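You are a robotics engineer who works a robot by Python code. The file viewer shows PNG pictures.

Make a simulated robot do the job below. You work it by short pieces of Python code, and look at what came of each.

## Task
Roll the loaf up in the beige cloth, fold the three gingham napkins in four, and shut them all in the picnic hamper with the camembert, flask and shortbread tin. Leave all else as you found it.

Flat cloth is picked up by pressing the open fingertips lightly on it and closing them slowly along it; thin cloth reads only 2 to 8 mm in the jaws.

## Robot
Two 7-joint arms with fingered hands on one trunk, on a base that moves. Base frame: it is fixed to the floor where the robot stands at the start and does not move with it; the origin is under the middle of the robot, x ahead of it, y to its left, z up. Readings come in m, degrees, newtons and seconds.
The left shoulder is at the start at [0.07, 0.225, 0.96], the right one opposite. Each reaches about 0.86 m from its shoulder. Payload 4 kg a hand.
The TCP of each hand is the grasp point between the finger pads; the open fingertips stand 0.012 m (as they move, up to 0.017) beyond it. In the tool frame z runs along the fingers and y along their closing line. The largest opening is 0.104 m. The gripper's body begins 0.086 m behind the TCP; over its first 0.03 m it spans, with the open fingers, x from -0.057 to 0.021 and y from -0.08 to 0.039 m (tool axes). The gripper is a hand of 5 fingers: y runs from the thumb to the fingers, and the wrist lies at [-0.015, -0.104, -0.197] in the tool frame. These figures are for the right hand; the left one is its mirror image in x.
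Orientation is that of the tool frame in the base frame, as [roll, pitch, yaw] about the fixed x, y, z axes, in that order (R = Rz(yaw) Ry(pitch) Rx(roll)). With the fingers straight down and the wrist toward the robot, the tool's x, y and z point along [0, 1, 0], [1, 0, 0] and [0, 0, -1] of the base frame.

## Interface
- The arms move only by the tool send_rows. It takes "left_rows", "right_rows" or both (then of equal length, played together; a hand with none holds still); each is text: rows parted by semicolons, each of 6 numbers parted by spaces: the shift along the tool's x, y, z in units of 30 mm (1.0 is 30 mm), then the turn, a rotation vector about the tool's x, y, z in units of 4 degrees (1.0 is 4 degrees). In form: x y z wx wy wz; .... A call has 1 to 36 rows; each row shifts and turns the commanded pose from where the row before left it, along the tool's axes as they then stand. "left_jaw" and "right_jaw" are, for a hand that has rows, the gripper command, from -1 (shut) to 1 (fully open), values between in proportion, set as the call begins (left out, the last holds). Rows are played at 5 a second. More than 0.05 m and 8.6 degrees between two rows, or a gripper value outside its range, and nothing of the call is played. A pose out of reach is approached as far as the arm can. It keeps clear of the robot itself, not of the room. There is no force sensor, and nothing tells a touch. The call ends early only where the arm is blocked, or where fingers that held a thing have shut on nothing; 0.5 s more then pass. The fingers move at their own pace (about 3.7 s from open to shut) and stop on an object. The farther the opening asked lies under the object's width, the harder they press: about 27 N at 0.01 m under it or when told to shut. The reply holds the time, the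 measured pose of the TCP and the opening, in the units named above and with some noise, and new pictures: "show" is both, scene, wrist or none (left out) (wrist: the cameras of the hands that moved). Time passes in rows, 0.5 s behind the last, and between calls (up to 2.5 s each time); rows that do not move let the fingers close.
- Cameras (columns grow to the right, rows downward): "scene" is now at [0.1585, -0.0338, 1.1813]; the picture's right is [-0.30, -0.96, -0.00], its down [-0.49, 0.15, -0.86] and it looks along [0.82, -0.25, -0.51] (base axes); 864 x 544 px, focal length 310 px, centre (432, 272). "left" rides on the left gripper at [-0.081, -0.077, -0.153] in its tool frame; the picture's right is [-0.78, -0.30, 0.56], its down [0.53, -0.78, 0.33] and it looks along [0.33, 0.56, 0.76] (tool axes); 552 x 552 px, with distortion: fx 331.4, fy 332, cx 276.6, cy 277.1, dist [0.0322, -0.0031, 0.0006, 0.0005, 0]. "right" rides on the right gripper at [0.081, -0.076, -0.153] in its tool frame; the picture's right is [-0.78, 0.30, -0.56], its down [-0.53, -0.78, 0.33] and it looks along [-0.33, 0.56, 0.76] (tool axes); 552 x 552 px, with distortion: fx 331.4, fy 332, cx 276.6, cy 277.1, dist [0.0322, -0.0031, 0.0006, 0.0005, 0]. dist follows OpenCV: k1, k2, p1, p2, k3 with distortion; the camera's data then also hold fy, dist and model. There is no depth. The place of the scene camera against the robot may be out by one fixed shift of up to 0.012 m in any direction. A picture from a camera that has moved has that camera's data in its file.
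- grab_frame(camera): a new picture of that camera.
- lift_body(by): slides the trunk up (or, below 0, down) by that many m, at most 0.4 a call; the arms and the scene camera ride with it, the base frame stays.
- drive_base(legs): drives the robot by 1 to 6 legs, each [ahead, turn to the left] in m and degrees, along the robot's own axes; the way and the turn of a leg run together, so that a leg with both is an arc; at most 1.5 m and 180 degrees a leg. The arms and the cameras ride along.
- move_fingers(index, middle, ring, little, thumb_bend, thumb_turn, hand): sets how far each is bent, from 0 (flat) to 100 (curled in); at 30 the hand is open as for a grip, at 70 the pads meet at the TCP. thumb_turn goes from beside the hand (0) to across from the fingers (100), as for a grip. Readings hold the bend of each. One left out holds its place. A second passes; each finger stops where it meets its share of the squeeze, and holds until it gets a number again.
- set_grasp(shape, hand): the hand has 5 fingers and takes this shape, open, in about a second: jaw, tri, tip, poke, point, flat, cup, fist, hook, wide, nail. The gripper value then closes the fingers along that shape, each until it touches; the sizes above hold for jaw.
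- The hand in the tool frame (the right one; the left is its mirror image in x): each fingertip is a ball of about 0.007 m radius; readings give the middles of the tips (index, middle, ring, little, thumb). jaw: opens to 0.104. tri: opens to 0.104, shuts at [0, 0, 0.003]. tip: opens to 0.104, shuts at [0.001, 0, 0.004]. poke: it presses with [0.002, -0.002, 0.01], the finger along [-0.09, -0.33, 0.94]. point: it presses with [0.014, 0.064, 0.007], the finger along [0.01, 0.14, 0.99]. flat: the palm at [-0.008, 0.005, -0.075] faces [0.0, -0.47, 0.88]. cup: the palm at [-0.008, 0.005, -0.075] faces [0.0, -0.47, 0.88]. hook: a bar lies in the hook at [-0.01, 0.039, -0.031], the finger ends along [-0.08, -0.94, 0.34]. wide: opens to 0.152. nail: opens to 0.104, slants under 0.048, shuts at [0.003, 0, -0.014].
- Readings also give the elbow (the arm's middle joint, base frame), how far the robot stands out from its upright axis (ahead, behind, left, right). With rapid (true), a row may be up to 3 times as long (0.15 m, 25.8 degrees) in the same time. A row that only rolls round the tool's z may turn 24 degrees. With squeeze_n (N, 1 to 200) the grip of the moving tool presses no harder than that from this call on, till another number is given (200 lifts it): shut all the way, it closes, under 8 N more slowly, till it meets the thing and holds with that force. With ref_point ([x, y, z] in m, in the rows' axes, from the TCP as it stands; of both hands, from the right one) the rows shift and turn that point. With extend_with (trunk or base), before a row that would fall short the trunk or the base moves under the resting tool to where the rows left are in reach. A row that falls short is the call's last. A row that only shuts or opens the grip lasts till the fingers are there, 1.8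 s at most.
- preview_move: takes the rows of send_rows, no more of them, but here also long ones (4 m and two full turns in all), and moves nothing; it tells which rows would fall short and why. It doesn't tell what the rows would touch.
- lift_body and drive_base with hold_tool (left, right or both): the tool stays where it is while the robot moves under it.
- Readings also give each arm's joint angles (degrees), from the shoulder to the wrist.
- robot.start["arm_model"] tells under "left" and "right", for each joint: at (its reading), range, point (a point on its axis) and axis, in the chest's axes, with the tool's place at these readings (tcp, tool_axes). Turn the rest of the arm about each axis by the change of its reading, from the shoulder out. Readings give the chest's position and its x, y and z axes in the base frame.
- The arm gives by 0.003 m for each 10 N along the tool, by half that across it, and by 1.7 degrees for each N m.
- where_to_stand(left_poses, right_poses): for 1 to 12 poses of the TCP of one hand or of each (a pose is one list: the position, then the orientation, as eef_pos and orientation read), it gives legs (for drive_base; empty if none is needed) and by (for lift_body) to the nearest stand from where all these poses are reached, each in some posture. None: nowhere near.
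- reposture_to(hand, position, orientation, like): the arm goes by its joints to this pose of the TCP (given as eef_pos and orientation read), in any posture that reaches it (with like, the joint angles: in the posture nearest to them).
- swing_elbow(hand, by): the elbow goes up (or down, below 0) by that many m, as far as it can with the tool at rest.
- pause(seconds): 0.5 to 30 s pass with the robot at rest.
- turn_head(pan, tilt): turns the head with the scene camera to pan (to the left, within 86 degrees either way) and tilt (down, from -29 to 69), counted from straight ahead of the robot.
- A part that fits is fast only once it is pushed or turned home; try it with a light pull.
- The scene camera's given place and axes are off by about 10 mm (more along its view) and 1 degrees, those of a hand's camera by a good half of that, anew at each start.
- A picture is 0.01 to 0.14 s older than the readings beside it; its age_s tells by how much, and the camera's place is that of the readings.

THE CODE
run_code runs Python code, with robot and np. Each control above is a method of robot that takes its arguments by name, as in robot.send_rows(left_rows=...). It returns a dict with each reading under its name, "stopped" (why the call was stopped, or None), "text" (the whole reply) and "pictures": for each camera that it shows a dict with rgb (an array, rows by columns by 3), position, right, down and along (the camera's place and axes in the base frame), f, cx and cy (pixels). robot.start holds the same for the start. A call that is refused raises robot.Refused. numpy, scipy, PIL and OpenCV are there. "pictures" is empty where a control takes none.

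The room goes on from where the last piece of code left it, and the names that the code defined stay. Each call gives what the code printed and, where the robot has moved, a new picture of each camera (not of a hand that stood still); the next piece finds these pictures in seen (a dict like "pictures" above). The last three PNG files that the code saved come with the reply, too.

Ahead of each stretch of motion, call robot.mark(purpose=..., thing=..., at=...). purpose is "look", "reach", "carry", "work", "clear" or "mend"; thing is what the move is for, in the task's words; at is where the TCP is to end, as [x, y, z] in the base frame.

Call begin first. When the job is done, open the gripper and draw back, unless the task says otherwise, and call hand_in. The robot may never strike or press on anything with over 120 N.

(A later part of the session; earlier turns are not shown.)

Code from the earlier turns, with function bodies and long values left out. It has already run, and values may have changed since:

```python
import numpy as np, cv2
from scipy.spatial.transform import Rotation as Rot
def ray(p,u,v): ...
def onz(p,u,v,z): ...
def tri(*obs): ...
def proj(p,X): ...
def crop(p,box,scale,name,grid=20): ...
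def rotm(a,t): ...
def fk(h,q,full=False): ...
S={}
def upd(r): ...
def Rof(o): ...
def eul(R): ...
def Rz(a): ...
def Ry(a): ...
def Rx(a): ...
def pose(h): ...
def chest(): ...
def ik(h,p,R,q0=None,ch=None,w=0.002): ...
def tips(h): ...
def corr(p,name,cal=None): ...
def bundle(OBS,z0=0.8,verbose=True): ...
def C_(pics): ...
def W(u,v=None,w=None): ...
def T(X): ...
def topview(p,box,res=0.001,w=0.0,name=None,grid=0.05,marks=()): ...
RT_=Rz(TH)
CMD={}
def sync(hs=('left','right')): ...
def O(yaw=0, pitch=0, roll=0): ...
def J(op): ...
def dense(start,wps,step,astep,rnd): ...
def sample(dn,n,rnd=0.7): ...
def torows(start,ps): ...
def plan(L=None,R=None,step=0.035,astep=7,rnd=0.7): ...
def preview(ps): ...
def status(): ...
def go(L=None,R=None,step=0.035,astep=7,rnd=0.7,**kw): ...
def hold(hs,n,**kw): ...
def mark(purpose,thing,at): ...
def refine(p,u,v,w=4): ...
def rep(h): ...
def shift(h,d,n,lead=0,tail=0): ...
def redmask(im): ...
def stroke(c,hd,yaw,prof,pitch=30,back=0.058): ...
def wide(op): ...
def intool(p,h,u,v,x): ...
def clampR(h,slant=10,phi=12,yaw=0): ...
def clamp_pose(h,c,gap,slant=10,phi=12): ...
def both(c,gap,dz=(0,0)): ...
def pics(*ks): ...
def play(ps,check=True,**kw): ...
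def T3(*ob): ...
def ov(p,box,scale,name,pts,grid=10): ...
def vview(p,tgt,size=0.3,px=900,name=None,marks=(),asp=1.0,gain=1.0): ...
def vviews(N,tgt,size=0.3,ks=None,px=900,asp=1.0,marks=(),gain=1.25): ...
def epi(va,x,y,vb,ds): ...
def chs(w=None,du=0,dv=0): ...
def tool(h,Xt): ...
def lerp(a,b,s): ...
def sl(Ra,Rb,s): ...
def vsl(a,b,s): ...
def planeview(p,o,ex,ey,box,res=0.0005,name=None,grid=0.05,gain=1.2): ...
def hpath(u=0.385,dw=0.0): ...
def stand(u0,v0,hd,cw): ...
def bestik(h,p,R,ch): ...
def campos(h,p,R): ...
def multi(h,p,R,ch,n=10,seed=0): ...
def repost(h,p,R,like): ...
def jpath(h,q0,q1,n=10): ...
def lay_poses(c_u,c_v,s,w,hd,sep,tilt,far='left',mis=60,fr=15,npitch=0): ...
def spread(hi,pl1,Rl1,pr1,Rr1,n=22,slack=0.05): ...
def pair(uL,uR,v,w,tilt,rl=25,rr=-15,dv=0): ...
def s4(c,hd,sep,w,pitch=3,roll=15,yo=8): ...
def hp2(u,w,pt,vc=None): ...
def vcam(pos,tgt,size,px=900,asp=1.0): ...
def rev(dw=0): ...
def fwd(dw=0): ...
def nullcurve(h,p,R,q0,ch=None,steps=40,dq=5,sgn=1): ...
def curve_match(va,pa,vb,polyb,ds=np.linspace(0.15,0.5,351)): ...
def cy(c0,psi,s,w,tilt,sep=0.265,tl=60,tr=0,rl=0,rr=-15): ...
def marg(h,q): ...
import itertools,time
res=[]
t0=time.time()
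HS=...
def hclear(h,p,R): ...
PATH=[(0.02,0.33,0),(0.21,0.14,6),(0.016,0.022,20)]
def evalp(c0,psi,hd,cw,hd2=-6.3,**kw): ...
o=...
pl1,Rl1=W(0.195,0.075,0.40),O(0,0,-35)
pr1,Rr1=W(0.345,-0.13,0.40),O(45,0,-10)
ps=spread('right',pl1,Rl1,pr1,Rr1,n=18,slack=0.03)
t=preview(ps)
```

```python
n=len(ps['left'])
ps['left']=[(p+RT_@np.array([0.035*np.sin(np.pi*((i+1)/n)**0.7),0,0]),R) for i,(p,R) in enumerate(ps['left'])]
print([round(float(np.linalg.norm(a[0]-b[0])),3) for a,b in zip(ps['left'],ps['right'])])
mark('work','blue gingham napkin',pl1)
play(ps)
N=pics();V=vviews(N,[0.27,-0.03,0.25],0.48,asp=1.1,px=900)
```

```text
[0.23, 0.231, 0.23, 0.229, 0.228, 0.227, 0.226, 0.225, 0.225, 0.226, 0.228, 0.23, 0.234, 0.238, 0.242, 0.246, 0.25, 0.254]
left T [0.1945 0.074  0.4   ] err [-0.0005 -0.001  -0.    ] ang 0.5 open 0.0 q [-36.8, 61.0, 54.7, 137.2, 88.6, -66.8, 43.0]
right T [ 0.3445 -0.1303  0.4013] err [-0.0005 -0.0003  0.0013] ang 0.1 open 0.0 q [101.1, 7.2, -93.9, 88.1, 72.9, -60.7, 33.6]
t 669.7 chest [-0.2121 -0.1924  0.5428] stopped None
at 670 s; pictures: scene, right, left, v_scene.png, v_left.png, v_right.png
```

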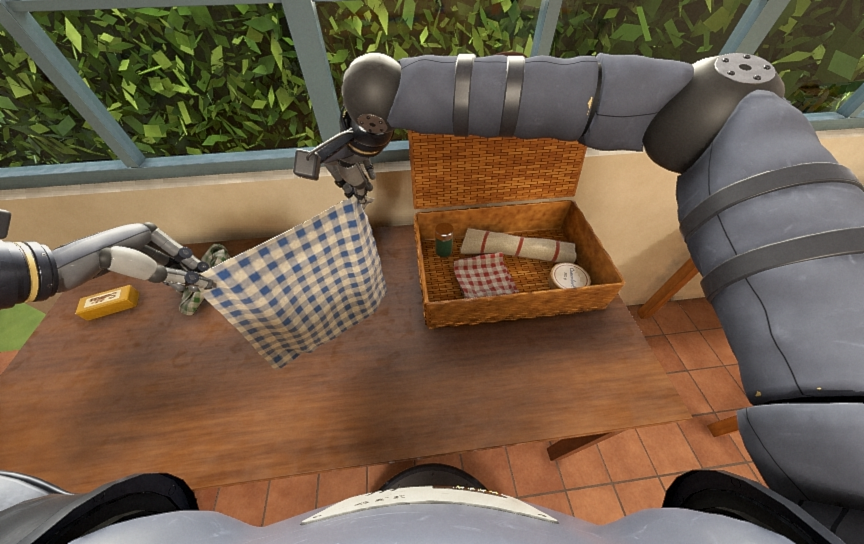

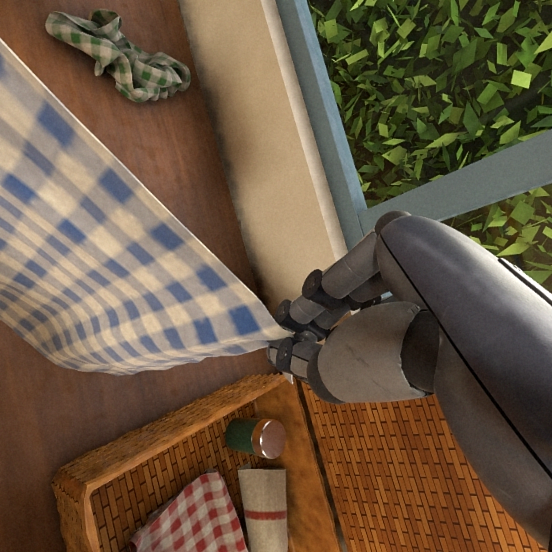

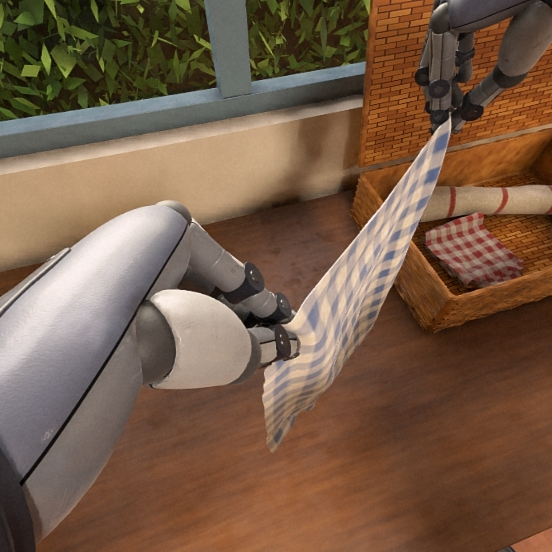

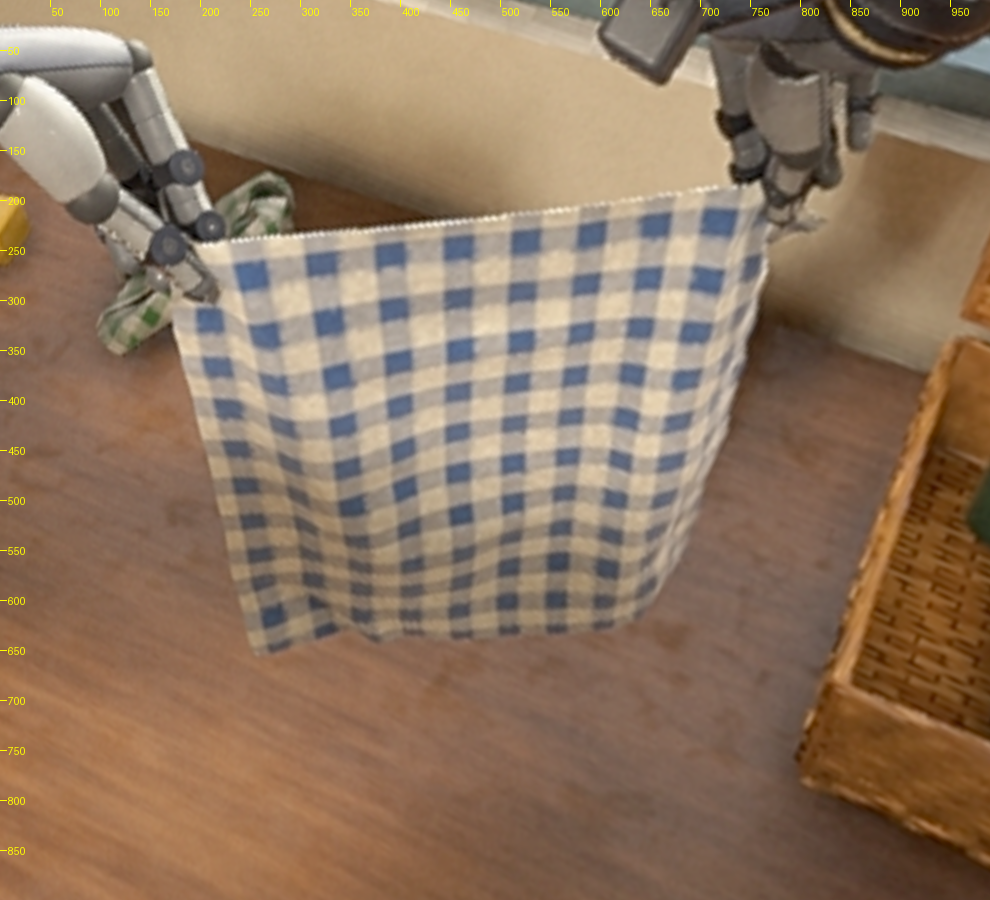

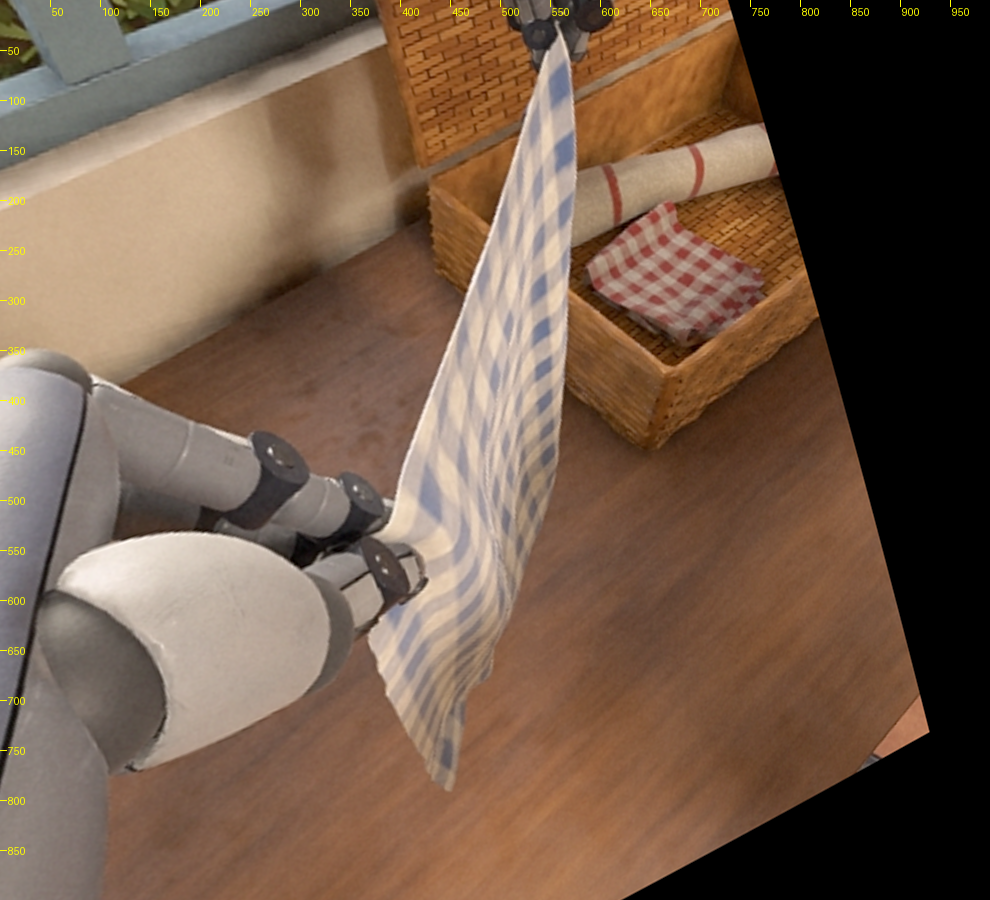

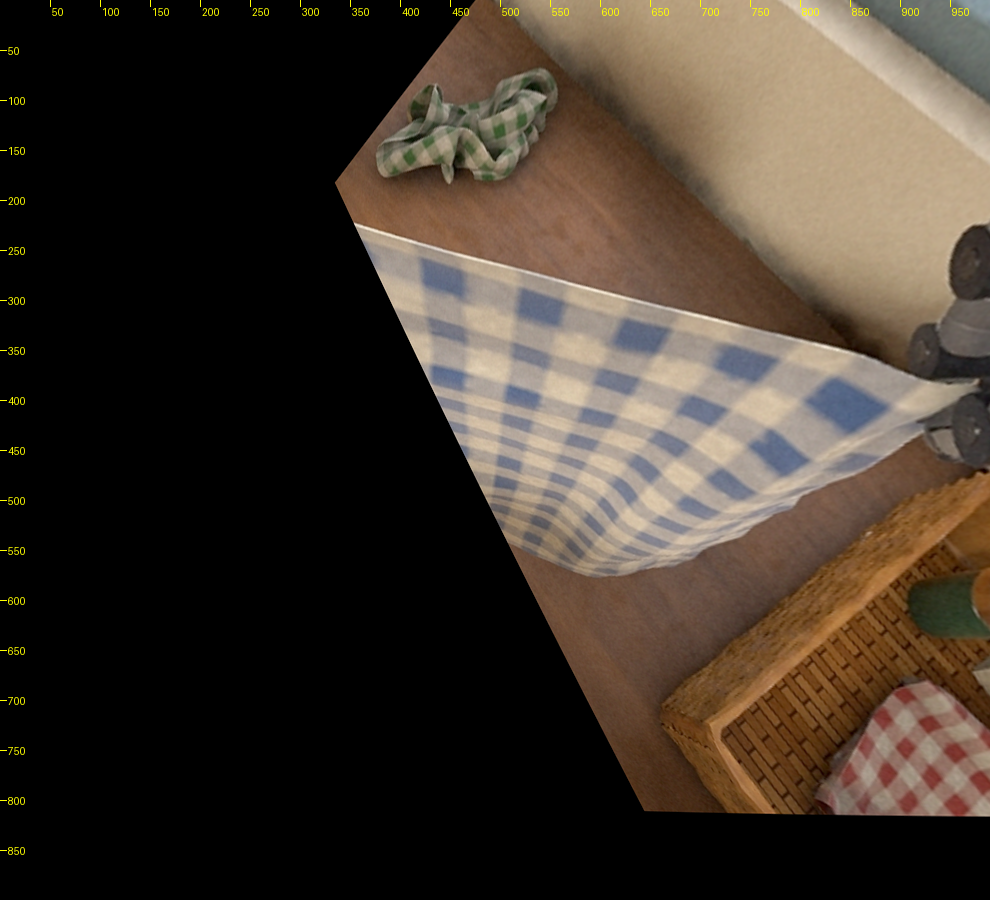

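```python
N=pics();V=vviews(N,[0.34,-0.11,0.15],0.2,asp=1.1,px=800)
```

```text
at 671 s; pictures: v_scene.png, v_left.png, v_right.png
```

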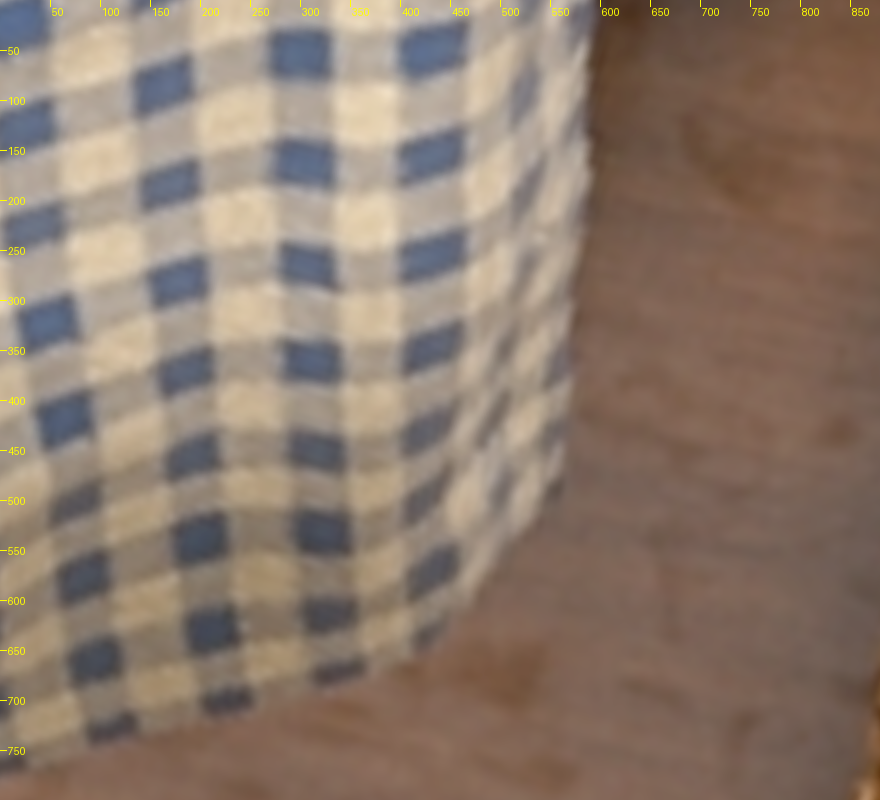

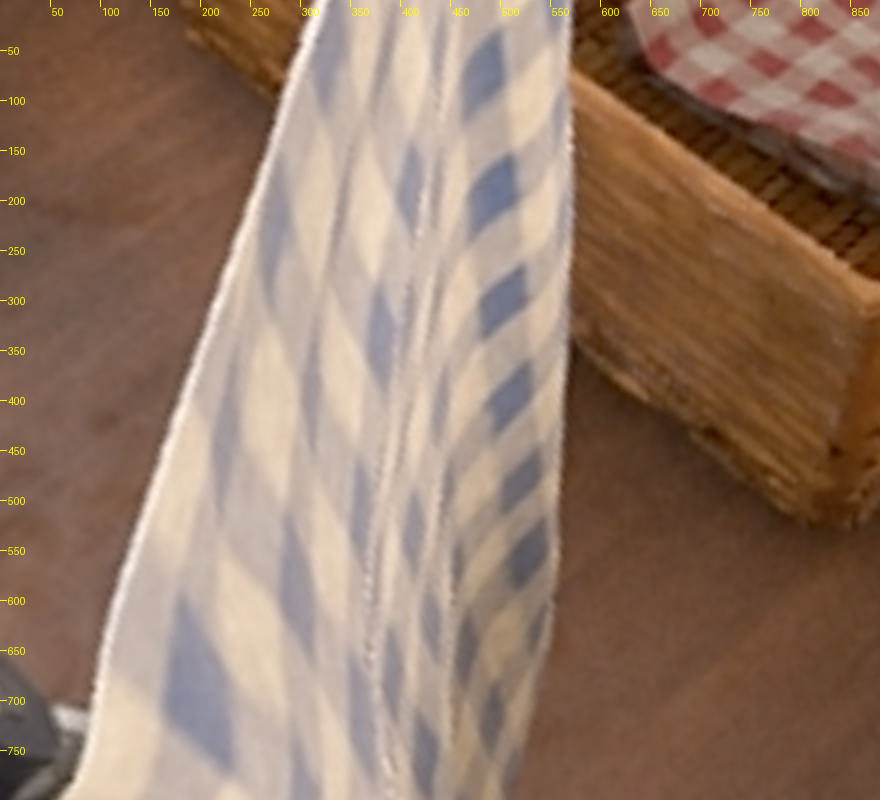

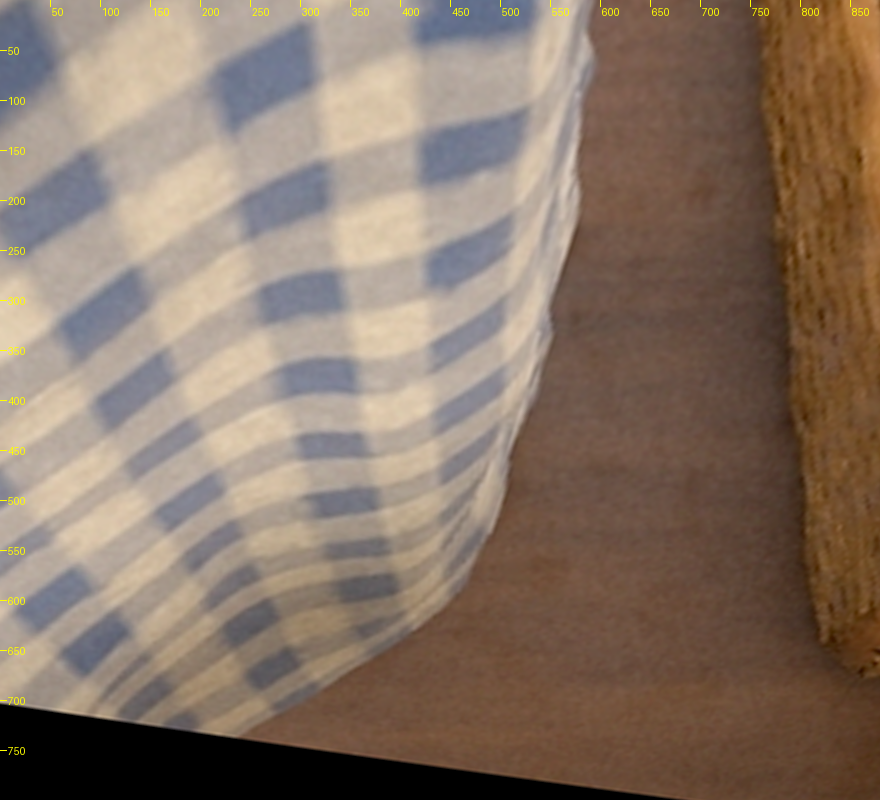

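```python
mark('work','blue gingham napkin',W(0.24,-0.02,0.32))
r=robot.drive_base(legs=[[0,20]],hold_tool='both');upd(r);sync();print(r['text'][:150]);status()
c,C=chest();print('heading',np.degrees(np.arctan2(*(C[:,0]@RT_)[[1,0]])))
print(np.linalg.norm(pose('left')[0]-pose('right')[0]))
```

```text
time: 674.8
left_eef_pos: [0.7611, -1.0011, 1.2]
left_orientation: [179.9, 34.8, 95.4]
left_opening: 0.0
left_shape: jaw
left_bend: [68.0, 71.0, 72.0,
left T [0.1951 0.073  0.4   ] err [0. 0. 0.] ang 0.0 open 0.0 q [-43.1, 112.4, 37.9, 126.2, 100.2, -25.6, 47.6]
right T [ 0.3445 -0.1311  0.401 ] err [0. 0. 0.] ang 0.0 open 0.0 q [103.7, 34.7, -96.8, 108.4, 67.8, -66.7, 45.5]
t 674.8 chest [-0.212  -0.1925  0.5427] stopped None
heading 13.390075917263633
0.2529502124924981
at 675 s; pictures: scene
```

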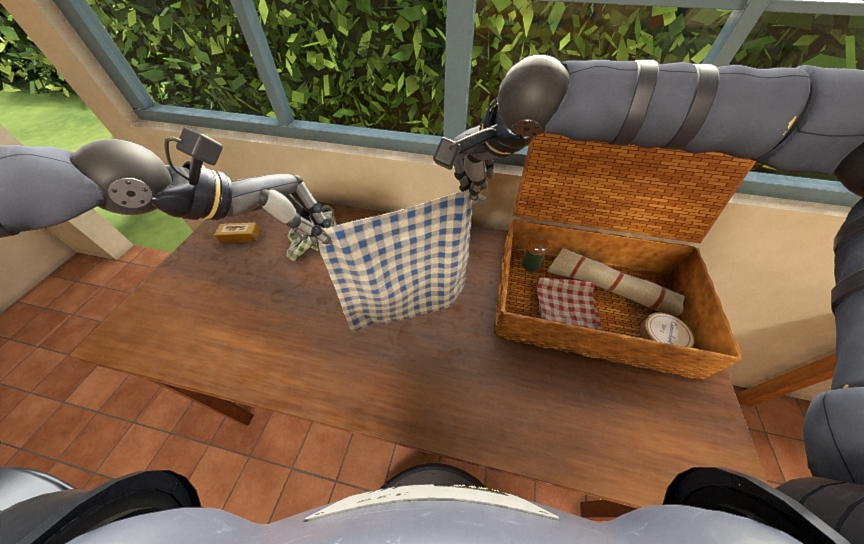

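```python
print('elbows',T(S['left_elbow']),T(S['right_elbow']))
p,R=pose('left')
for sg in (1,-1):
    print(sg)
    for q,e in nullcurve('left',p,R,S['left_joint angles'],steps=30,dq=8,sgn=sg)[::3]: print(q,e)
C0=(0.225,-0.035);PSI=60;SEP=0.252
def lp(s,w,t,rl=-20,c0=None,psi=None): return cy(C0 if c0 is None else c0,PSI if psi is None else psi,s,w,t,sep=SEP,tl=60,tr=5,rl=rl,rr=-20)
def two(ws,**kw):
    return plan(L=[a[0] for a in ws],R=[a[1] for a in ws],**kw)
def dual(ws,step=0.02,astep=5):
    # both hands on one time line
    pts=[(CMD['left'],CMD['right'])]+list(ws);out={'left':[],'right':[]}
    for a,b in zip(pts[:-1],pts[1:]):
        n=max(1,int(np.ceil(max(max(np.linalg.norm(a[k][0]-b[k][0])/step,np.degrees(Rot.from_matrix(a[k][1].T@b[k][1]).magnitude())/astep) for k in (0,1)))))
        for i in range(1,n+1):
            for k,h in enumerate(('left','right')): out[h].append((lerp(a[k][0],b[k][0],i/n),sl(a[k][1],b[k][1],i/n)))
    return out
ws=[lp(0.02,0.40,0,-30),lp(0.03,0.365,0,-30),lp(0.08,0.335,0,-25),lp(0.225,0.21,6)]
ps=dual(ws);print(len(ps['left']),preview(ps)[:400])
```

```text
elbows [-0.1637  0.3592  0.632 ] [ 0.2153 -0.4983  0.607 ]
1
[-43. 112.  38. 126. 100. -26.  47.] [-0.163  0.359  0.632]
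[-33. 120.  24. 126. 110. -17.  41.] [-0.156  0.343  0.675]
[-29. 126.  17. 126. 126. -11.  28.] [-0.148  0.326  0.705]
[-28. 129.  14. 126. 143.  -8.  12.] [-0.143  0.316  0.721]
[-27. 131.  12. 126. 160.  -7.  -4.] [-0.139  0.308  0.731]
[-26. 133.  10. 126. 178.  -7. -21.] [-0.136  0.302  0.739]
[-26. 135.   9. 126. 195.  -7. -37.] [-0.133  0.295  0.746]
[-25. 137.   7. 126. 212.  -8. -54.] [-0.129  0.287  0.755]
[-25. 140.   5. 126. 229. -10. -70.] [-0.122  0.275  0.766]
[-24. 146.   2. 126. 246. -15. -84.] [-0.111  0.252  0.784]
-1
[-43. 112.  38. 126. 100. -26.  47.] [-0.163  0.359  0.632]
[-57. 108.  55. 126.  96. -32.  49.] [-0.166  0.367  0.597]
[-72. 106.  72. 126.  93. -38.  50.] [-0.167  0.371  0.57 ]
[-88. 105.  90. 126.  91. -42.  50.] [-0.167  0.372  0.547]
[-104.  106.  107.  126.   89.  -46.   50.] [-0.166  0.371  0.524]
[-119.  108.  125.  126.   87.  -52.   50.] [-0.163  0.368  0.497]
[-133.  112.  142.  126.   84.  -59.   49.] [-0.158  0.361  0.461]
[-144.  121.  158.  126.   80.  -69.   48.] [-0.145  0.342  0.411]
[-150.  133.  170.  126.   75.  -82.   44.] [-0.123  0.304  0.354]
[-152.  148.  179.  126.   68.  -97.   40.] [-0.091  0.248  0.306]
20 every row is in reach
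left fingertips at the last pose, as now bent (base frame): [[0.786, -0.855, 1.007], [0.779, -0.838, 1.003], [0.778, -0.821, 1.003], [0.777, -0.804, 1.011], [0.775, -0.85, 1.006]]
right fingertips at the last pose, as now bent (base frame): [[1.006, -0.949, 1.005], [1.02, -0.957, 1.009], [1.032, -0.963, 1.019], [1.042, -0.967, 1.036], [1.009, -0.96, 1.007]]
at 675 s; pictures: scene
```

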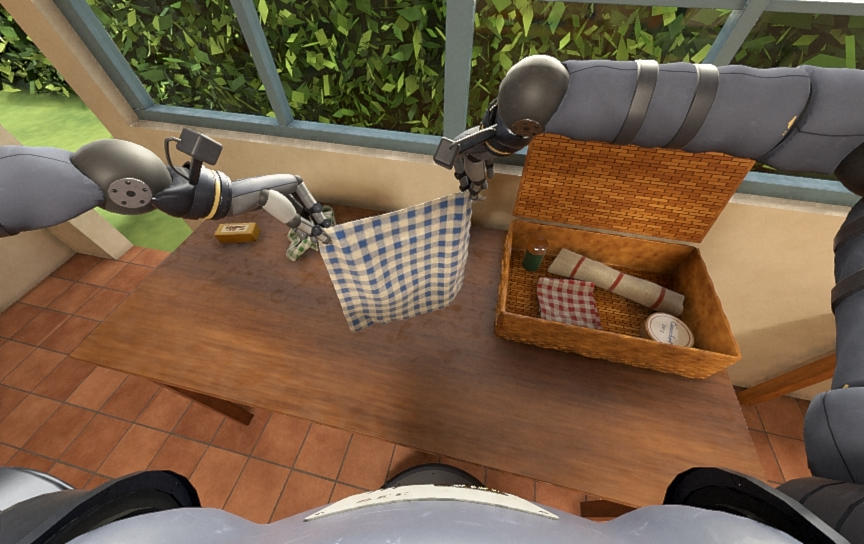

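```python
dz=0.075
ws=[lp(0.02,0.325+dz,0,-30),lp(0.03,0.29+dz,0,-30),lp(0.08,0.255+dz,0,-25),lp(0.225,0.135+dz,6),lp(0.15,0.13+dz,10),lp(0.078,0.093+dz,15),lp(0.027,0.042+dz,19),lp(0.016,0.022+dz,20)]
ps=dual(ws,step=0.026,astep=7);t=preview(ps);print(len(ps['left']),t[:400])
if t.startswith('every'):
    r=robot.lift_body(by=-dz);upd(r);sync()
    ps=dual([lp(0.012,0.322,0,-30),lp(0.025,0.29,0,-30),lp(0.08,0.255,0,-25),lp(0.225,0.135,6)],step=0.014,astep=4)
    play(ps)
    N=pics()
    topview(N['scene'],(0.0,0.55,-0.3,0.35),0.0007,w=0.002,name='top.png')
    V=vviews(N,[0.26,0.03,0.04],0.4,asp=1.2,px=800,ks=['left','right'])
```

```text
28 left hand would fall short: row 24, 25, 26, 27, 28 (row 24: joint 1, 2 at its end (1 is at the shoulder); short by 0.012 m and 1.0 degrees; another posture of the arm reaches the last pose; with extend_with the robot looks for a place from which the rows are in reach)
left fingertips at the last pose, as now bent (base frame): [[0.7, -1.045, 0.893], [0.693, -1.027, 0.892], [0.692, -1.011, 0.896],
at 675 s; pictures: scene
```

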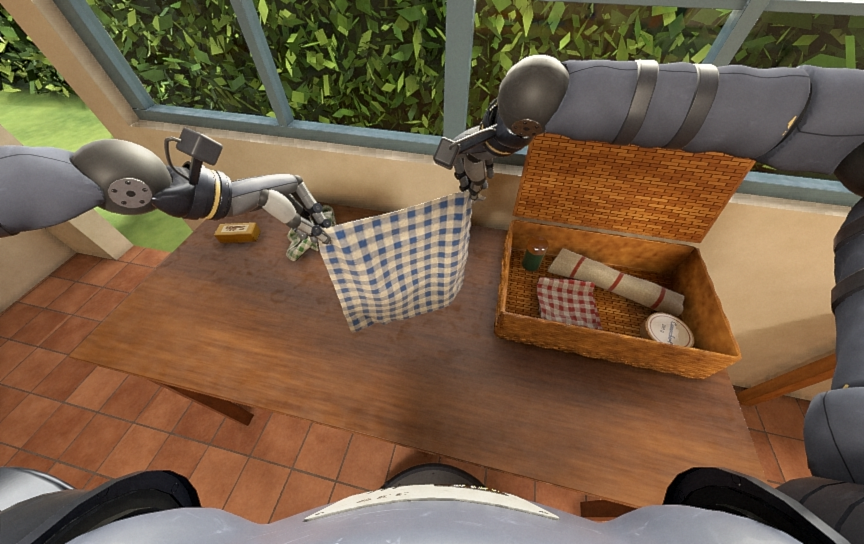

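```python
for rl,s,w in [(-30,0.012,0.40),(-40,0.012,0.40),(-40,0.03,0.365),(-30,0.08,0.33)]:
    ps=dual([lp(s,w,0,rl)],step=0.014)
    q=np.array(S['left_joint angles'],float)
    for p,R in ps['left']: q=ik('left',p,R,q)[0]
    print(rl,s,w,q)
    for sg in (1,-1):
        nc=nullcurve('left',p,R,q,steps=30,dq=8,sgn=sg)
        if nc[6][1][2]<nc[0][1][2]:
            for qq,e in nc[::3]: print('   ',qq,e)
```

```text
-30 0.012 0.4 [-18.5 120.7  13.7 142.   82.5 -18.8  71.1]
    [-18. 120.  14. 143.  77. -20.  76.] [-0.194  0.336  0.695]
    [-28. 109.  27. 143.  79. -32.  71.] [-0.2    0.359  0.637]
    [-42. 103.  44. 143.  79. -39.  68.] [-0.201  0.368  0.6  ]
    [-58. 101.  61. 143.  79. -43.  67.] [-0.2    0.371  0.577]
    [-74. 100.  79. 143.  79. -46.  66.] [-0.199  0.373  0.56 ]
    [-91. 100.  96. 143.  79. -49.  65.] [-0.198  0.373  0.544]
    [-107.  100.  113.  143.   79.  -52.   65.] [-0.196  0.373  0.528]
    [-123.  102.  130.  143.   78.  -56.   64.] [-0.193  0.371  0.507]
    [-138.  107.  147.  143.   77.  -62.   62.] [-0.188  0.366  0.476]
    [-150.  116.  163.  143.   76.  -72.   59.] [-0.175  0.35   0.424]
-40 0.012 0.4 [-37.3  98.7  34.3 141.   88.4 -30.3  58.5]
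    [-37.  99.  34. 141.  88. -30.  58.] [-0.222  0.37   0.581]
    [-53.  96.  52. 141.  88. -34.  58.] [-0.224  0.371  0.564]
    [-70.  95.  69. 141.  87. -36.  58.] [-0.224  0.372  0.553]
    [-87.  95.  86. 141.  87. -37.  58.] [-0.224  0.372  0.544]
    [-103.   95.  103.  141.   87.  -39.   58.] [-0.224  0.372  0.536]
    [-120.   96.  121.  141.   86.  -41.   58.] [-0.224  0.372  0.526]
    [-136.   97.  138.  141.   86.  -43.   57.] [-0.223  0.371  0.513]
    [-151.  101.  155.  141.   85.  -48.   57.] [-0.222  0.368  0.488]
    [-162.  111.  170.  141.   83.  -58.   55.] [-0.214  0.354  0.434]
    [-165.  125.  179.  141.   80.  -74.   53.] [-0.192  0.32   0.363]
-40 0.03 0.365 [-42.8  99.1  31.4 137.3  86.8 -24.8  53.1]
    [-43.  99.  31. 137.  87. -25.  53.] [-0.218  0.371  0.577]
    [-59.  96.  49. 137.  86. -28.  53.] [-0.222  0.372  0.559]
    [-75.  95.  66. 137.  86. -30.  52.] [-0.223  0.372  0.548]
    [-92.  95.  83. 137.  85. -32.  52.] [-0.225  0.372  0.539]
    [-108.   95.  101.  137.   85.  -34.   52.] [-0.226  0.372  0.531]
    [-125.   96.  118.  137.   85.  -35.   52.] [-0.227  0.371  0.522]
    [-141.   97.  135.  137.   84.  -38.   51.] [-0.228  0.37   0.51 ]
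    [-157.  100.  152.  137.   84.  -42.   51.] [-0.23   0.367  0.488]
    [-169.  108.  168.  137.   82.  -51.   49.] [-0.23   0.355  0.441]
    [-173.  122.  178.  137.   79.  -66.   46.] [-0.22   0.323  0.369]
-30 0.08 0.33 [-45.2 104.4  29.7 131.   81.1 -25.   51.5]
    [-45. 104.  30. 131.  81. -25.  51.] [-0.194  0.369  0.595]
    [-60. 100.  47. 131.  81. -30.  50.] [-0.202  0.372  0.568]
    [-76.  99.  64. 131.  80. -34.  49.] [-0.206  0.373  0.551]
    [-92.  98.  82. 131.  80. -36.  48.] [-0.209  0.373  0.537]
    [-109.   98.   99.  131.   80.  -38.   47.] [-0.211  0.372  0.525]
    [-125.   99.  117.  131.   79.  -41.   46.] [-0.213  0.371  0.512]
    [-141.  100.  134.  131.   79.  -44.   45.] [-0.215  0.369  0.494]
    [-156.  105.  151.  131.   77.  -50.   44.] [-0.217  0.363  0.465]
    [-166.  114.  167.  131.   75.  -60.   41.] [-0.215  0.346  0.412]
    [-170.  128.  178.  131.   71.  -74.   36.] [-0.203  0.308  0.345]
at 675 s; pictures: none, as the robot has not moved
```

```python
for rl,s,w in [(-55,0.012,0.40),(-60,0.012,0.40),(-60,0.03,0.365),(-50,0.15,0.26),(-50,0.225,0.21)]:
    ps=dual([lp(s,w,0,rl)],step=0.014)
    q=np.array(S['left_joint angles'],float)
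    for p,R in ps['left']: q=ik('left',p,R,q)[0]
    print(rl,s,w,q,preview(ps)[:60])
    for sg in (1,-1):
        nc=nullcurve('left',p,R,q,steps=24,dq=8,sgn=sg)
        if nc[6][1][2]<nc[0][1][2]:
            for qq,e in nc[::3]: print('   ',qq,e)
```

```text
-55 0.012 0.4 [-47.1  92.3  36.6 136.7 112.9 -22.1  33.9] every row is in reach
left fingertips at the last pose, as n
    [-47.  92.  37. 137. 113. -22.  34.] [-0.244  0.37   0.548]
    [-64.  92.  54. 137. 112. -23.  35.] [-0.245  0.37   0.544]
    [-81.  91.  71. 137. 111. -23.  35.] [-0.245  0.37   0.541]
    [-98.  91.  88. 137. 111. -24.  36.] [-0.246  0.369  0.538]
    [-114.   91.  105.  137.  110.  -24.   36.] [-0.246  0.369  0.536]
    [-131.   92.  122.  137.  110.  -25.   36.] [-0.246  0.369  0.533]
    [-148.   92.  139.  137.  109.  -25.   37.] [-0.247  0.369  0.53 ]
    [-165.   93.  156.  137.  107.  -27.   38.] [-0.248  0.368  0.522]
-60 0.012 0.4 [-52.3  91.5  38.7 135.2 126.5 -19.8  20.8] every row is in reach
left fingertips at the last pose, as n
    [-52.  92.  39. 135. 127. -20.  21.] [-0.247  0.369  0.544]
    [-69.  91.  56. 135. 125. -20.  22.] [-0.248  0.369  0.541]
    [-86.  91.  73. 135. 125. -21.  22.] [-0.248  0.369  0.539]
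    [-103.   91.   90.  135.  124.  -21.   23.] [-0.248  0.369  0.537]
    [-120.   91.  107.  135.  124.  -21.   23.] [-0.249  0.369  0.536]
    [-137.   91.  124.  135.  123.  -21.   24.] [-0.249  0.369  0.534]
    [-153.   91.  141.  135.  122.  -22.   25.] [-0.25   0.369  0.531]
    [-170.   92.  158.  135.  120.  -23.   26.] [-0.251  0.368  0.525]
-60 0.03 0.365 [-64.   93.8  43.1 130.1 142.6 -17.4  -0.3] every row is in reach
left fingertips at the last pose, as n
    [-64.  94.  43. 130. 143. -17.  -0.] [-0.235  0.371  0.545]
    [-80.  93.  60. 130. 139. -18.   3.] [-0.237  0.371  0.539]
    [-97.  93.  77. 130. 136. -19.   5.] [-0.239  0.37   0.534]
    [-113.   93.   94.  130.  134.  -19.    7.] [-0.24  0.37  0.53]
    [-130.   93.  111.  130.  133.  -20.    9.] [-0.242  0.37   0.526]
    [-147.   93.  128.  130.  130.  -21.   11.] [-0.244  0.369  0.521]
    [-163.   94.  145.  130.  127.  -22.   14.] [-0.246  0.368  0.512]
    [-178.   98.  162.  130.  121.  -25.   19.] [-0.251  0.365  0.494]
-50 0.15 0.26 [-64.  106.2  32.3 108.5 162.  -19.9 -27.9] left hand would fall short: row 15, 16, 17 (row 15: joint 1,
    [-80. 106.  47. 103. 172. -25. -40.] [-0.167  0.372  0.547]
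    [-92. 104.  62. 103. 161. -26. -31.] [-0.178  0.372  0.53 ]
    [-106.  102.   78.  103.  152.  -27.  -24.] [-0.186  0.372  0.514]
    [-120.  102.   94.  103.  144.  -29.  -18.] [-0.194  0.37   0.499]
    [-135.  103.  111.  103.  137.  -31.  -13.] [-0.201  0.368  0.483]
    [-149.  105.  128.  103.  130.  -34.   -7.] [-0.208  0.363  0.464]
    [-161.  109.  145.  103.  121.  -39.   -2.] [-0.216  0.355  0.437]
    [-171.  116.  160.  103.  111.  -46.    3.] [-0.223  0.339  0.398]
-50 0.225 0.21 [-64.  111.8  28.8  98.8 162.  -20.5 -27.1] left hand would fall short: row 15, 16, 17, 18, 19, 20, 21, 
    [-101.  113.   64.   80.  177.  -38.  -47.] [-0.127  0.364  0.507]
    [-112.  112.   80.   80.  165.  -39.  -40.] [-0.14   0.364  0.488]
    [-124.  112.   96.   80.  155.  -40.  -33.] [-0.151  0.361  0.467]
    [-135.  113.  113.   80.  144.  -43.  -26.] [-0.161  0.357  0.445]
    [-147.  115.  130.   80.  134.  -46.  -20.] [-0.17   0.348  0.42 ]
    [-156.  120.  146.   80.  122.  -52.  -15.] [-0.176  0.335  0.389]
    [-162.  128.  162.   80.  110.  -60.  -10.] [-0.177  0.312  0.352]
    [-165.  137.  176.   80.   97.  -70.   -8.] [-0.168  0.279  0.313]
at 675 s; pictures: scene
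```

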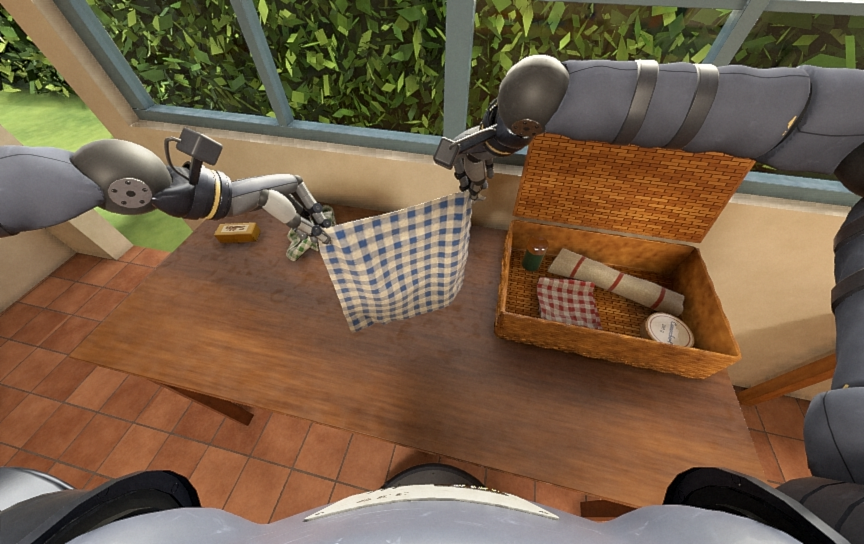

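```python
out=[]
for s,w,yaw,pt,rl in itertools.product((0.0,0.04,0.08),(0.38,0.42),(0,15),(0,20),(-45,-60)):
    p=lp(s,w,0)[0][0];R=O(yaw,pt,rl)
    a=ik('left',p,R,[-30,60,45,135,90,-60,40])
    c,C=chest();sh=c+C@np.array([0.07,0.225,0])*1
    P,RT,pts,_=fk('left',a[0],True)
    shp=pts[1];el=pts[3];wr=pts[5]
    d=(wr-shp)/np.linalg.norm(wr-shp);ua=(el-shp)/np.linalg.norm(el-shp)
    g=np.degrees(np.arccos(d[1])-np.arccos(d@ua))
    out.append((round(g,1),s,w,yaw,pt,rl,a[0].tolist(),a[1]))
for o in sorted(out)[:24]: print(o)
```

```text
(np.float64(-2.5), 0.08, 0.42, 15, 20, -60, [-14.4, 47.1, 19.8, 135.9, 86.3, -42.2, 31.5], 0.0)
(np.float64(-2.4), 0.04, 0.42, 15, 20, -60, [-12.1, 34.3, 20.5, 142.0, 79.1, -53.6, 33.2], 0.0027)
(np.float64(-2.3), 0.08, 0.42, 15, 20, -45, [-1.8, 37.5, 19.7, 142.0, 67.5, -66.5, 38.9], 0.002)
(np.float64(-0.8), 0.04, 0.42, 15, 0, -60, [-8.9, 57.4, 15.4, 141.2, 80.8, -51.5, 62.1], 0.0)
(np.float64(-0.6), 0.08, 0.38, 15, 20, -45, [-14.5, 47.1, 16.0, 141.0, 64.2, -48.1, 39.9], 0.0)
(np.float64(-0.5), 0.04, 0.42, 15, 20, -45, [4.4, 22.7, 21.2, 142.0, 68.6, -81.6, 31.7], 0.0193)
(np.float64(-0.4), 0.04, 0.42, 0, 20, -45, [-8.0, 57.6, 14.8, 139.9, 86.1, -47.4, 31.0], 0.0)
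(np.float64(-0.3), 0.08, 0.42, 15, 0, -60, [-7.4, 60.2, 15.4, 133.7, 88.3, -49.9, 54.5], 0.0)
(np.float64(0.2), 0.08, 0.42, 0, 20, -45, [-4.2, 56.4, 14.9, 132.4, 92.4, -50.9, 23.2], 0.0)
(np.float64(0.3), 0.08, 0.38, 15, 20, -60, [-17.0, 41.4, 17.6, 133.2, 87.1, -42.3, 21.9], 0.0)
(np.float64(0.4), 0.0, 0.42, 15, 20, -60, [-16.3, 41.3, 15.5, 142.0, 84.2, -43.3, 29.9], 0.0188)
(np.float64(0.5), 0.04, 0.38, 15, 20, -60, [-21.4, 39.9, 16.1, 140.1, 79.6, -40.1, 27.4], 0.0)
(np.float64(0.9), 0.04, 0.38, 15, 0, -60, [-12.9, 49.9, 13.6, 139.5, 77.5, -52.2, 54.3], 0.0)
(np.float64(1.0), 0.0, 0.42, 0, 20, -60, [-11.1, 44.6, 14.4, 139.7, 95.1, -49.4, 23.4], 0.0)
(np.float64(1.0), 0.04, 0.38, 15, 20, -45, [-3.0, 13.0, 22.8, 142.0, 64.6, -80.4, 20.5], 0.0146)
(np.float64(1.2), 0.08, 0.38, 15, 0, -60, [-10.2, 52.8, 13.8, 132.2, 84.8, -51.3, 48.0], 0.0)
(np.float64(1.3), 0.04, 0.38, 0, 20, -45, [-12.3, 51.2, 13.0, 138.2, 83.6, -47.6, 23.3], 0.0)
(np.float64(1.3), 0.04, 0.42, 0, 20, -60, [-6.8, 43.9, 15.8, 132.4, 100.4, -54.0, 18.4], 0.0)
(np.float64(1.7), 0.0, 0.42, 0, 20, -45, [-8.6, 64.3, 9.8, 142.0, 87.4, -39.6, 32.8], 0.0118)
(np.float64(1.7), 0.0, 0.42, 15, 0, -60, [-4.6, 52.6, 11.3, 142.0, 81.9, -56.0, 60.5], 0.0148)
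(np.float64(1.8), 0.08, 0.38, 0, 20, -45, [-8.2, 50.7, 13.7, 130.8, 90.1, -50.9, 16.5], 0.0)
(np.float64(2.1), 0.0, 0.42, 15, 20, -45, [1.3, 29.8, 16.2, 142.0, 72.9, -73.1, 33.9], 0.036)
(np.float64(2.6), 0.08, 0.42, 0, 20, -60, [-1.8, 43.2, 16.2, 124.7, 103.8, -59.0, 14.3], 0.0)
(np.float64(2.8), 0.0, 0.38, 0, 20, -45, [-11.3, 43.5, 11.6, 142.0, 79.5, -53.8, 24.2], 0.0073)
at 675 s; pictures: none, as the robot has not moved
```

```python
for dz in (0.11,0.15,0.19):
  for rl2 in (-20,-35):
    ws=[lp(0.02,0.325+dz,0,-40),lp(0.03,0.29+dz,0,-35),lp(0.08,0.255+dz,0,-25),lp(0.225,0.135+dz,6),lp(0.15,0.13+dz,10,rl2),lp(0.078,0.093+dz,15,rl2),lp(0.027,0.042+dz,19,rl2),lp(0.016,0.022+dz,20,rl2)]
    ps=dual(ws,step=0.028,astep=7);t=preview(ps);print(dz,rl2,len(ps['left']),t[:170].replace('\n',' '))
```

```text
0.11 -20 26 left hand would fall short: row 23, 24, 25, 26 (row 23: joint 1, 2 at its end (1 is at the shoulder); short by 0.004 m and 0.0 degrees; another posture of the arm reaches
0.11 -35 26 left hand would fall short: row 24, 25, 26 (row 24: joint 1, 2, 7 at its end (1 is at the shoulder); short by 0.021 m and 1.0 degrees; another posture of the arm reaches 
0.15 -20 26 left hand would fall short: row 25, 26 (row 25: joint 1, 2 at its end (1 is at the shoulder); short by 0.02 m and 1.0 degrees; another posture of the arm reaches the last
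0.15 -35 26 left hand would fall short: row 25, 26 (row 25: joint 1, 2 at its end (1 is at the shoulder); short by 0.006 m and 0.0 degrees; another posture of the arm reaches the las
0.19 -20 27 left hand would fall short: row 27 (row 27: joint 1, 2, 4 at its end (1 is at the shoulder); short by 0.013 m and 1.0 degrees; another posture of the arm reaches the last
0.19 -35 27 every row is in reach left fingertips at the last pose, as now bent (base frame): [[0.699, -1.046, 1.01], [0.694, -1.028, 1.005], [0.693, -1.012, 1.004], [0.691, -0.994,
at 675 s; pictures: scene
```

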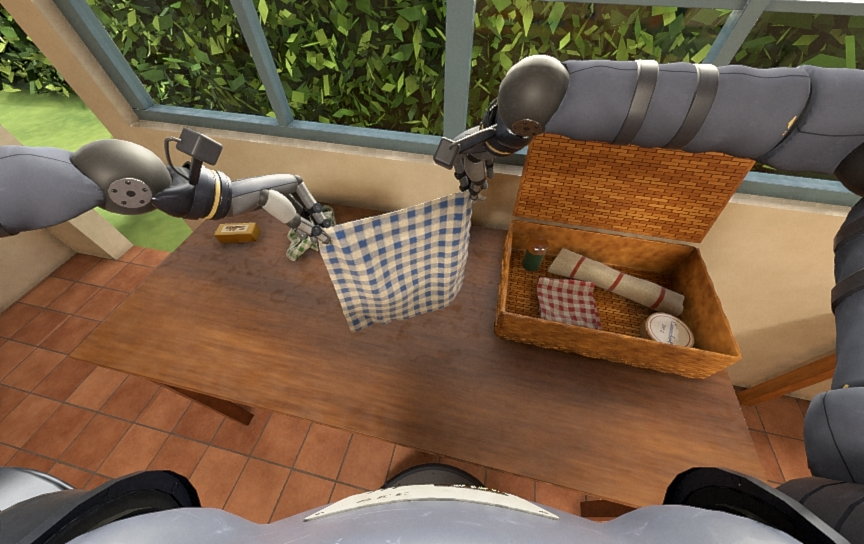

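```python
q0=np.array(S['left_joint angles'],float);c,C=chest();pr=pose('right')[0]
for tg,o in [((0.15,0.0,0.40),(0,0,-35)),((0.15,0.0,0.40),(0,0,-50)),((0.17,0.03,0.40),(0,0,-40))]:
    p=W(*tg);R=O(*o)
    a=ik('left',p,R,[-20,60,35,135,90,-60,40])
    for sg in (1,-1):
      for qq,e in nullcurve('left',p,R,a[0],steps=13,dq=8,sgn=sg)[::3]:
        X=np.array([c+C@fk('left',lerp(q0,qq,s))[0] for s in np.linspace(0,1,11)])
        dev=np.abs(X-np.linspace(X[0],X[-1],11)).max()
        print(tg,o,qq,e,'dev %.3f maxdist %.3f minw %.3f'%(dev,np.linalg.norm(X-pr,axis=1).max(),T(X)[:,2].min()))
```

```text
(0.15, 0.0, 0.4) (0, 0, -35) [-52. 113.  50. 140.  71. -31.  83.] [-0.146  0.36   0.622] dev 0.004 maxdist 0.253 minw 0.396
(0.15, 0.0, 0.4) (0, 0, -35) [-39. 120.  35. 140.  67. -23.  90.] [-0.143  0.345  0.666] dev 0.003 maxdist 0.253 minw 0.398
(0.15, 0.0, 0.4) (0, 0, -35) [-31. 127.  25. 140.  58. -15. 103.] [-0.137  0.322  0.709] dev 0.009 maxdist 0.253 minw 0.400
(0.15, 0.0, 0.4) (0, 0, -35) [-28. 132.  20. 140.  43. -11. 119.] [-0.132  0.305  0.733] dev 0.015 maxdist 0.253 minw 0.399
(0.15, 0.0, 0.4) (0, 0, -35) [-27. 135.  17. 140.  27.  -9. 136.] [-0.129  0.294  0.747] dev 0.021 maxdist 0.253 minw 0.397
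(0.15, 0.0, 0.4) (0, 0, -35) [-52. 113.  50. 140.  71. -31.  83.] [-0.146  0.36   0.622] dev 0.004 maxdist 0.253 minw 0.396
(0.15, 0.0, 0.4) (0, 0, -35) [-67. 110.  67. 140.  72. -38.  79.] [-0.147  0.367  0.587] dev 0.007 maxdist 0.253 minw 0.393
(0.15, 0.0, 0.4) (0, 0, -35) [-82. 109.  84. 140.  73. -43.  76.] [-0.147  0.369  0.557] dev 0.015 maxdist 0.253 minw 0.393
(0.15, 0.0, 0.4) (0, 0, -35) [-98. 109. 102. 140.  73. -48.  74.] [-0.146  0.369  0.529] dev 0.024 maxdist 0.253 minw 0.394
(0.15, 0.0, 0.4) (0, 0, -35) [-114.  111.  119.  140.   72.  -54.   72.] [-0.143  0.366  0.498] dev 0.035 maxdist 0.253 minw 0.390
(0.15, 0.0, 0.4) (0, 0, -50) [-33. 123.  16. 137. 115.   4.  44.] [-0.145  0.335  0.689] dev 0.012 maxdist 0.253 minw 0.399
(0.15, 0.0, 0.4) (0, 0, -50) [-31. 129.  12. 137. 101.   9.  60.] [-0.134  0.319  0.713] dev 0.011 maxdist 0.253 minw 0.396
(0.15, 0.0, 0.4) (0, 0, -50) [-28. 142.   3. 137.  97.  24.  68.] [-0.104  0.27   0.764] dev 0.021 maxdist 0.253 minw 0.394
(0.15, 0.0, 0.4) (0, 0, -50) [-28. 158.  -4. 137.  99.  40.  72.] [-0.067  0.202  0.802] dev 0.034 maxdist 0.253 minw 0.387
(0.15, 0.0, 0.4) (0, 0, -50) [-30. 173. -11. 137. 101.  56.  76.] [-0.028  0.126  0.815] dev 0.046 maxdist 0.253 minw 0.375
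(0.15, 0.0, 0.4) (0, 0, -50) [-33. 123.  16. 137. 115.   4.  44.] [-0.145  0.335  0.689] dev 0.012 maxdist 0.253 minw 0.399
(0.15, 0.0, 0.4) (0, 0, -50) [-34. 122.  18. 137. 131.   2.  27.] [-0.147  0.339  0.682] dev 0.016 maxdist 0.253 minw 0.400
(0.15, 0.0, 0.4) (0, 0, -50) [-34. 121.  18. 137. 148.   2.  10.] [-0.149  0.34   0.678] dev 0.022 maxdist 0.253 minw 0.400
(0.15, 0.0, 0.4) (0, 0, -50) [-35. 121.  19. 137. 165.   2.  -7.] [-0.149  0.342  0.676] dev 0.027 maxdist 0.253 minw 0.400
(0.15, 0.0, 0.4) (0, 0, -50) [-35. 120.  19. 137. 182.   1. -24.] [-0.15   0.343  0.674] dev 0.031 maxdist 0.253 minw 0.400
(0.17, 0.03, 0.4) (0, 0, -40) [-49. 110.  43. 133.  88. -24.  63.] [-0.164  0.363  0.616] dev 0.001 maxdist 0.253 minw 0.396
(0.17, 0.03, 0.4) (0, 0, -40) [-36. 118.  27. 133.  91. -14.  64.] [-0.157  0.348  0.662] dev 0.002 maxdist 0.253 minw 0.399
(0.17, 0.03, 0.4) (0, 0, -40) [-29. 126.  17. 133. 100.  -4.  58.] [-0.145  0.324  0.709] dev 0.007 maxdist 0.253 minw 0.400
(0.17, 0.03, 0.4) (0, 0, -40) [-28. 129.  15. 133. 117.  -2.  42.] [-0.141  0.316  0.72 ] dev 0.014 maxdist 0.253 minw 0.400
(0.17, 0.03, 0.4) (0, 0, -40) [-28. 130.  14. 133. 134.  -1.  25.] [-0.14   0.314  0.723] dev 0.020 maxdist 0.253 minw 0.400
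(0.17, 0.03, 0.4) (0, 0, -40) [-49. 110.  43. 133.  88. -24.  63.] [-0.164  0.363  0.616] dev 0.001 maxdist 0.253 minw 0.396
(0.17, 0.03, 0.4) (0, 0, -40) [-64. 107.  61. 133.  86. -30.  62.] [-0.167  0.369  0.583] dev 0.005 maxdist 0.253 minw 0.398
(0.17, 0.03, 0.4) (0, 0, -40) [-79. 105.  78. 133.  85. -35.  62.] [-0.169  0.372  0.558] dev 0.012 maxdist 0.253 minw 0.398
(0.17, 0.03, 0.4) (0, 0, -40) [-95. 105.  95. 133.  84. -39.  61.] [-0.169  0.372  0.535] dev 0.020 maxdist 0.253 minw 0.396
(0.17, 0.03, 0.4) (0, 0, -40) [-111.  106.  113.  133.   83.  -44.   60.] [-0.168  0.371  0.512] dev 0.030 maxdist 0.253 minw 0.396
at 675 s; pictures: none, as the robot has not moved
```

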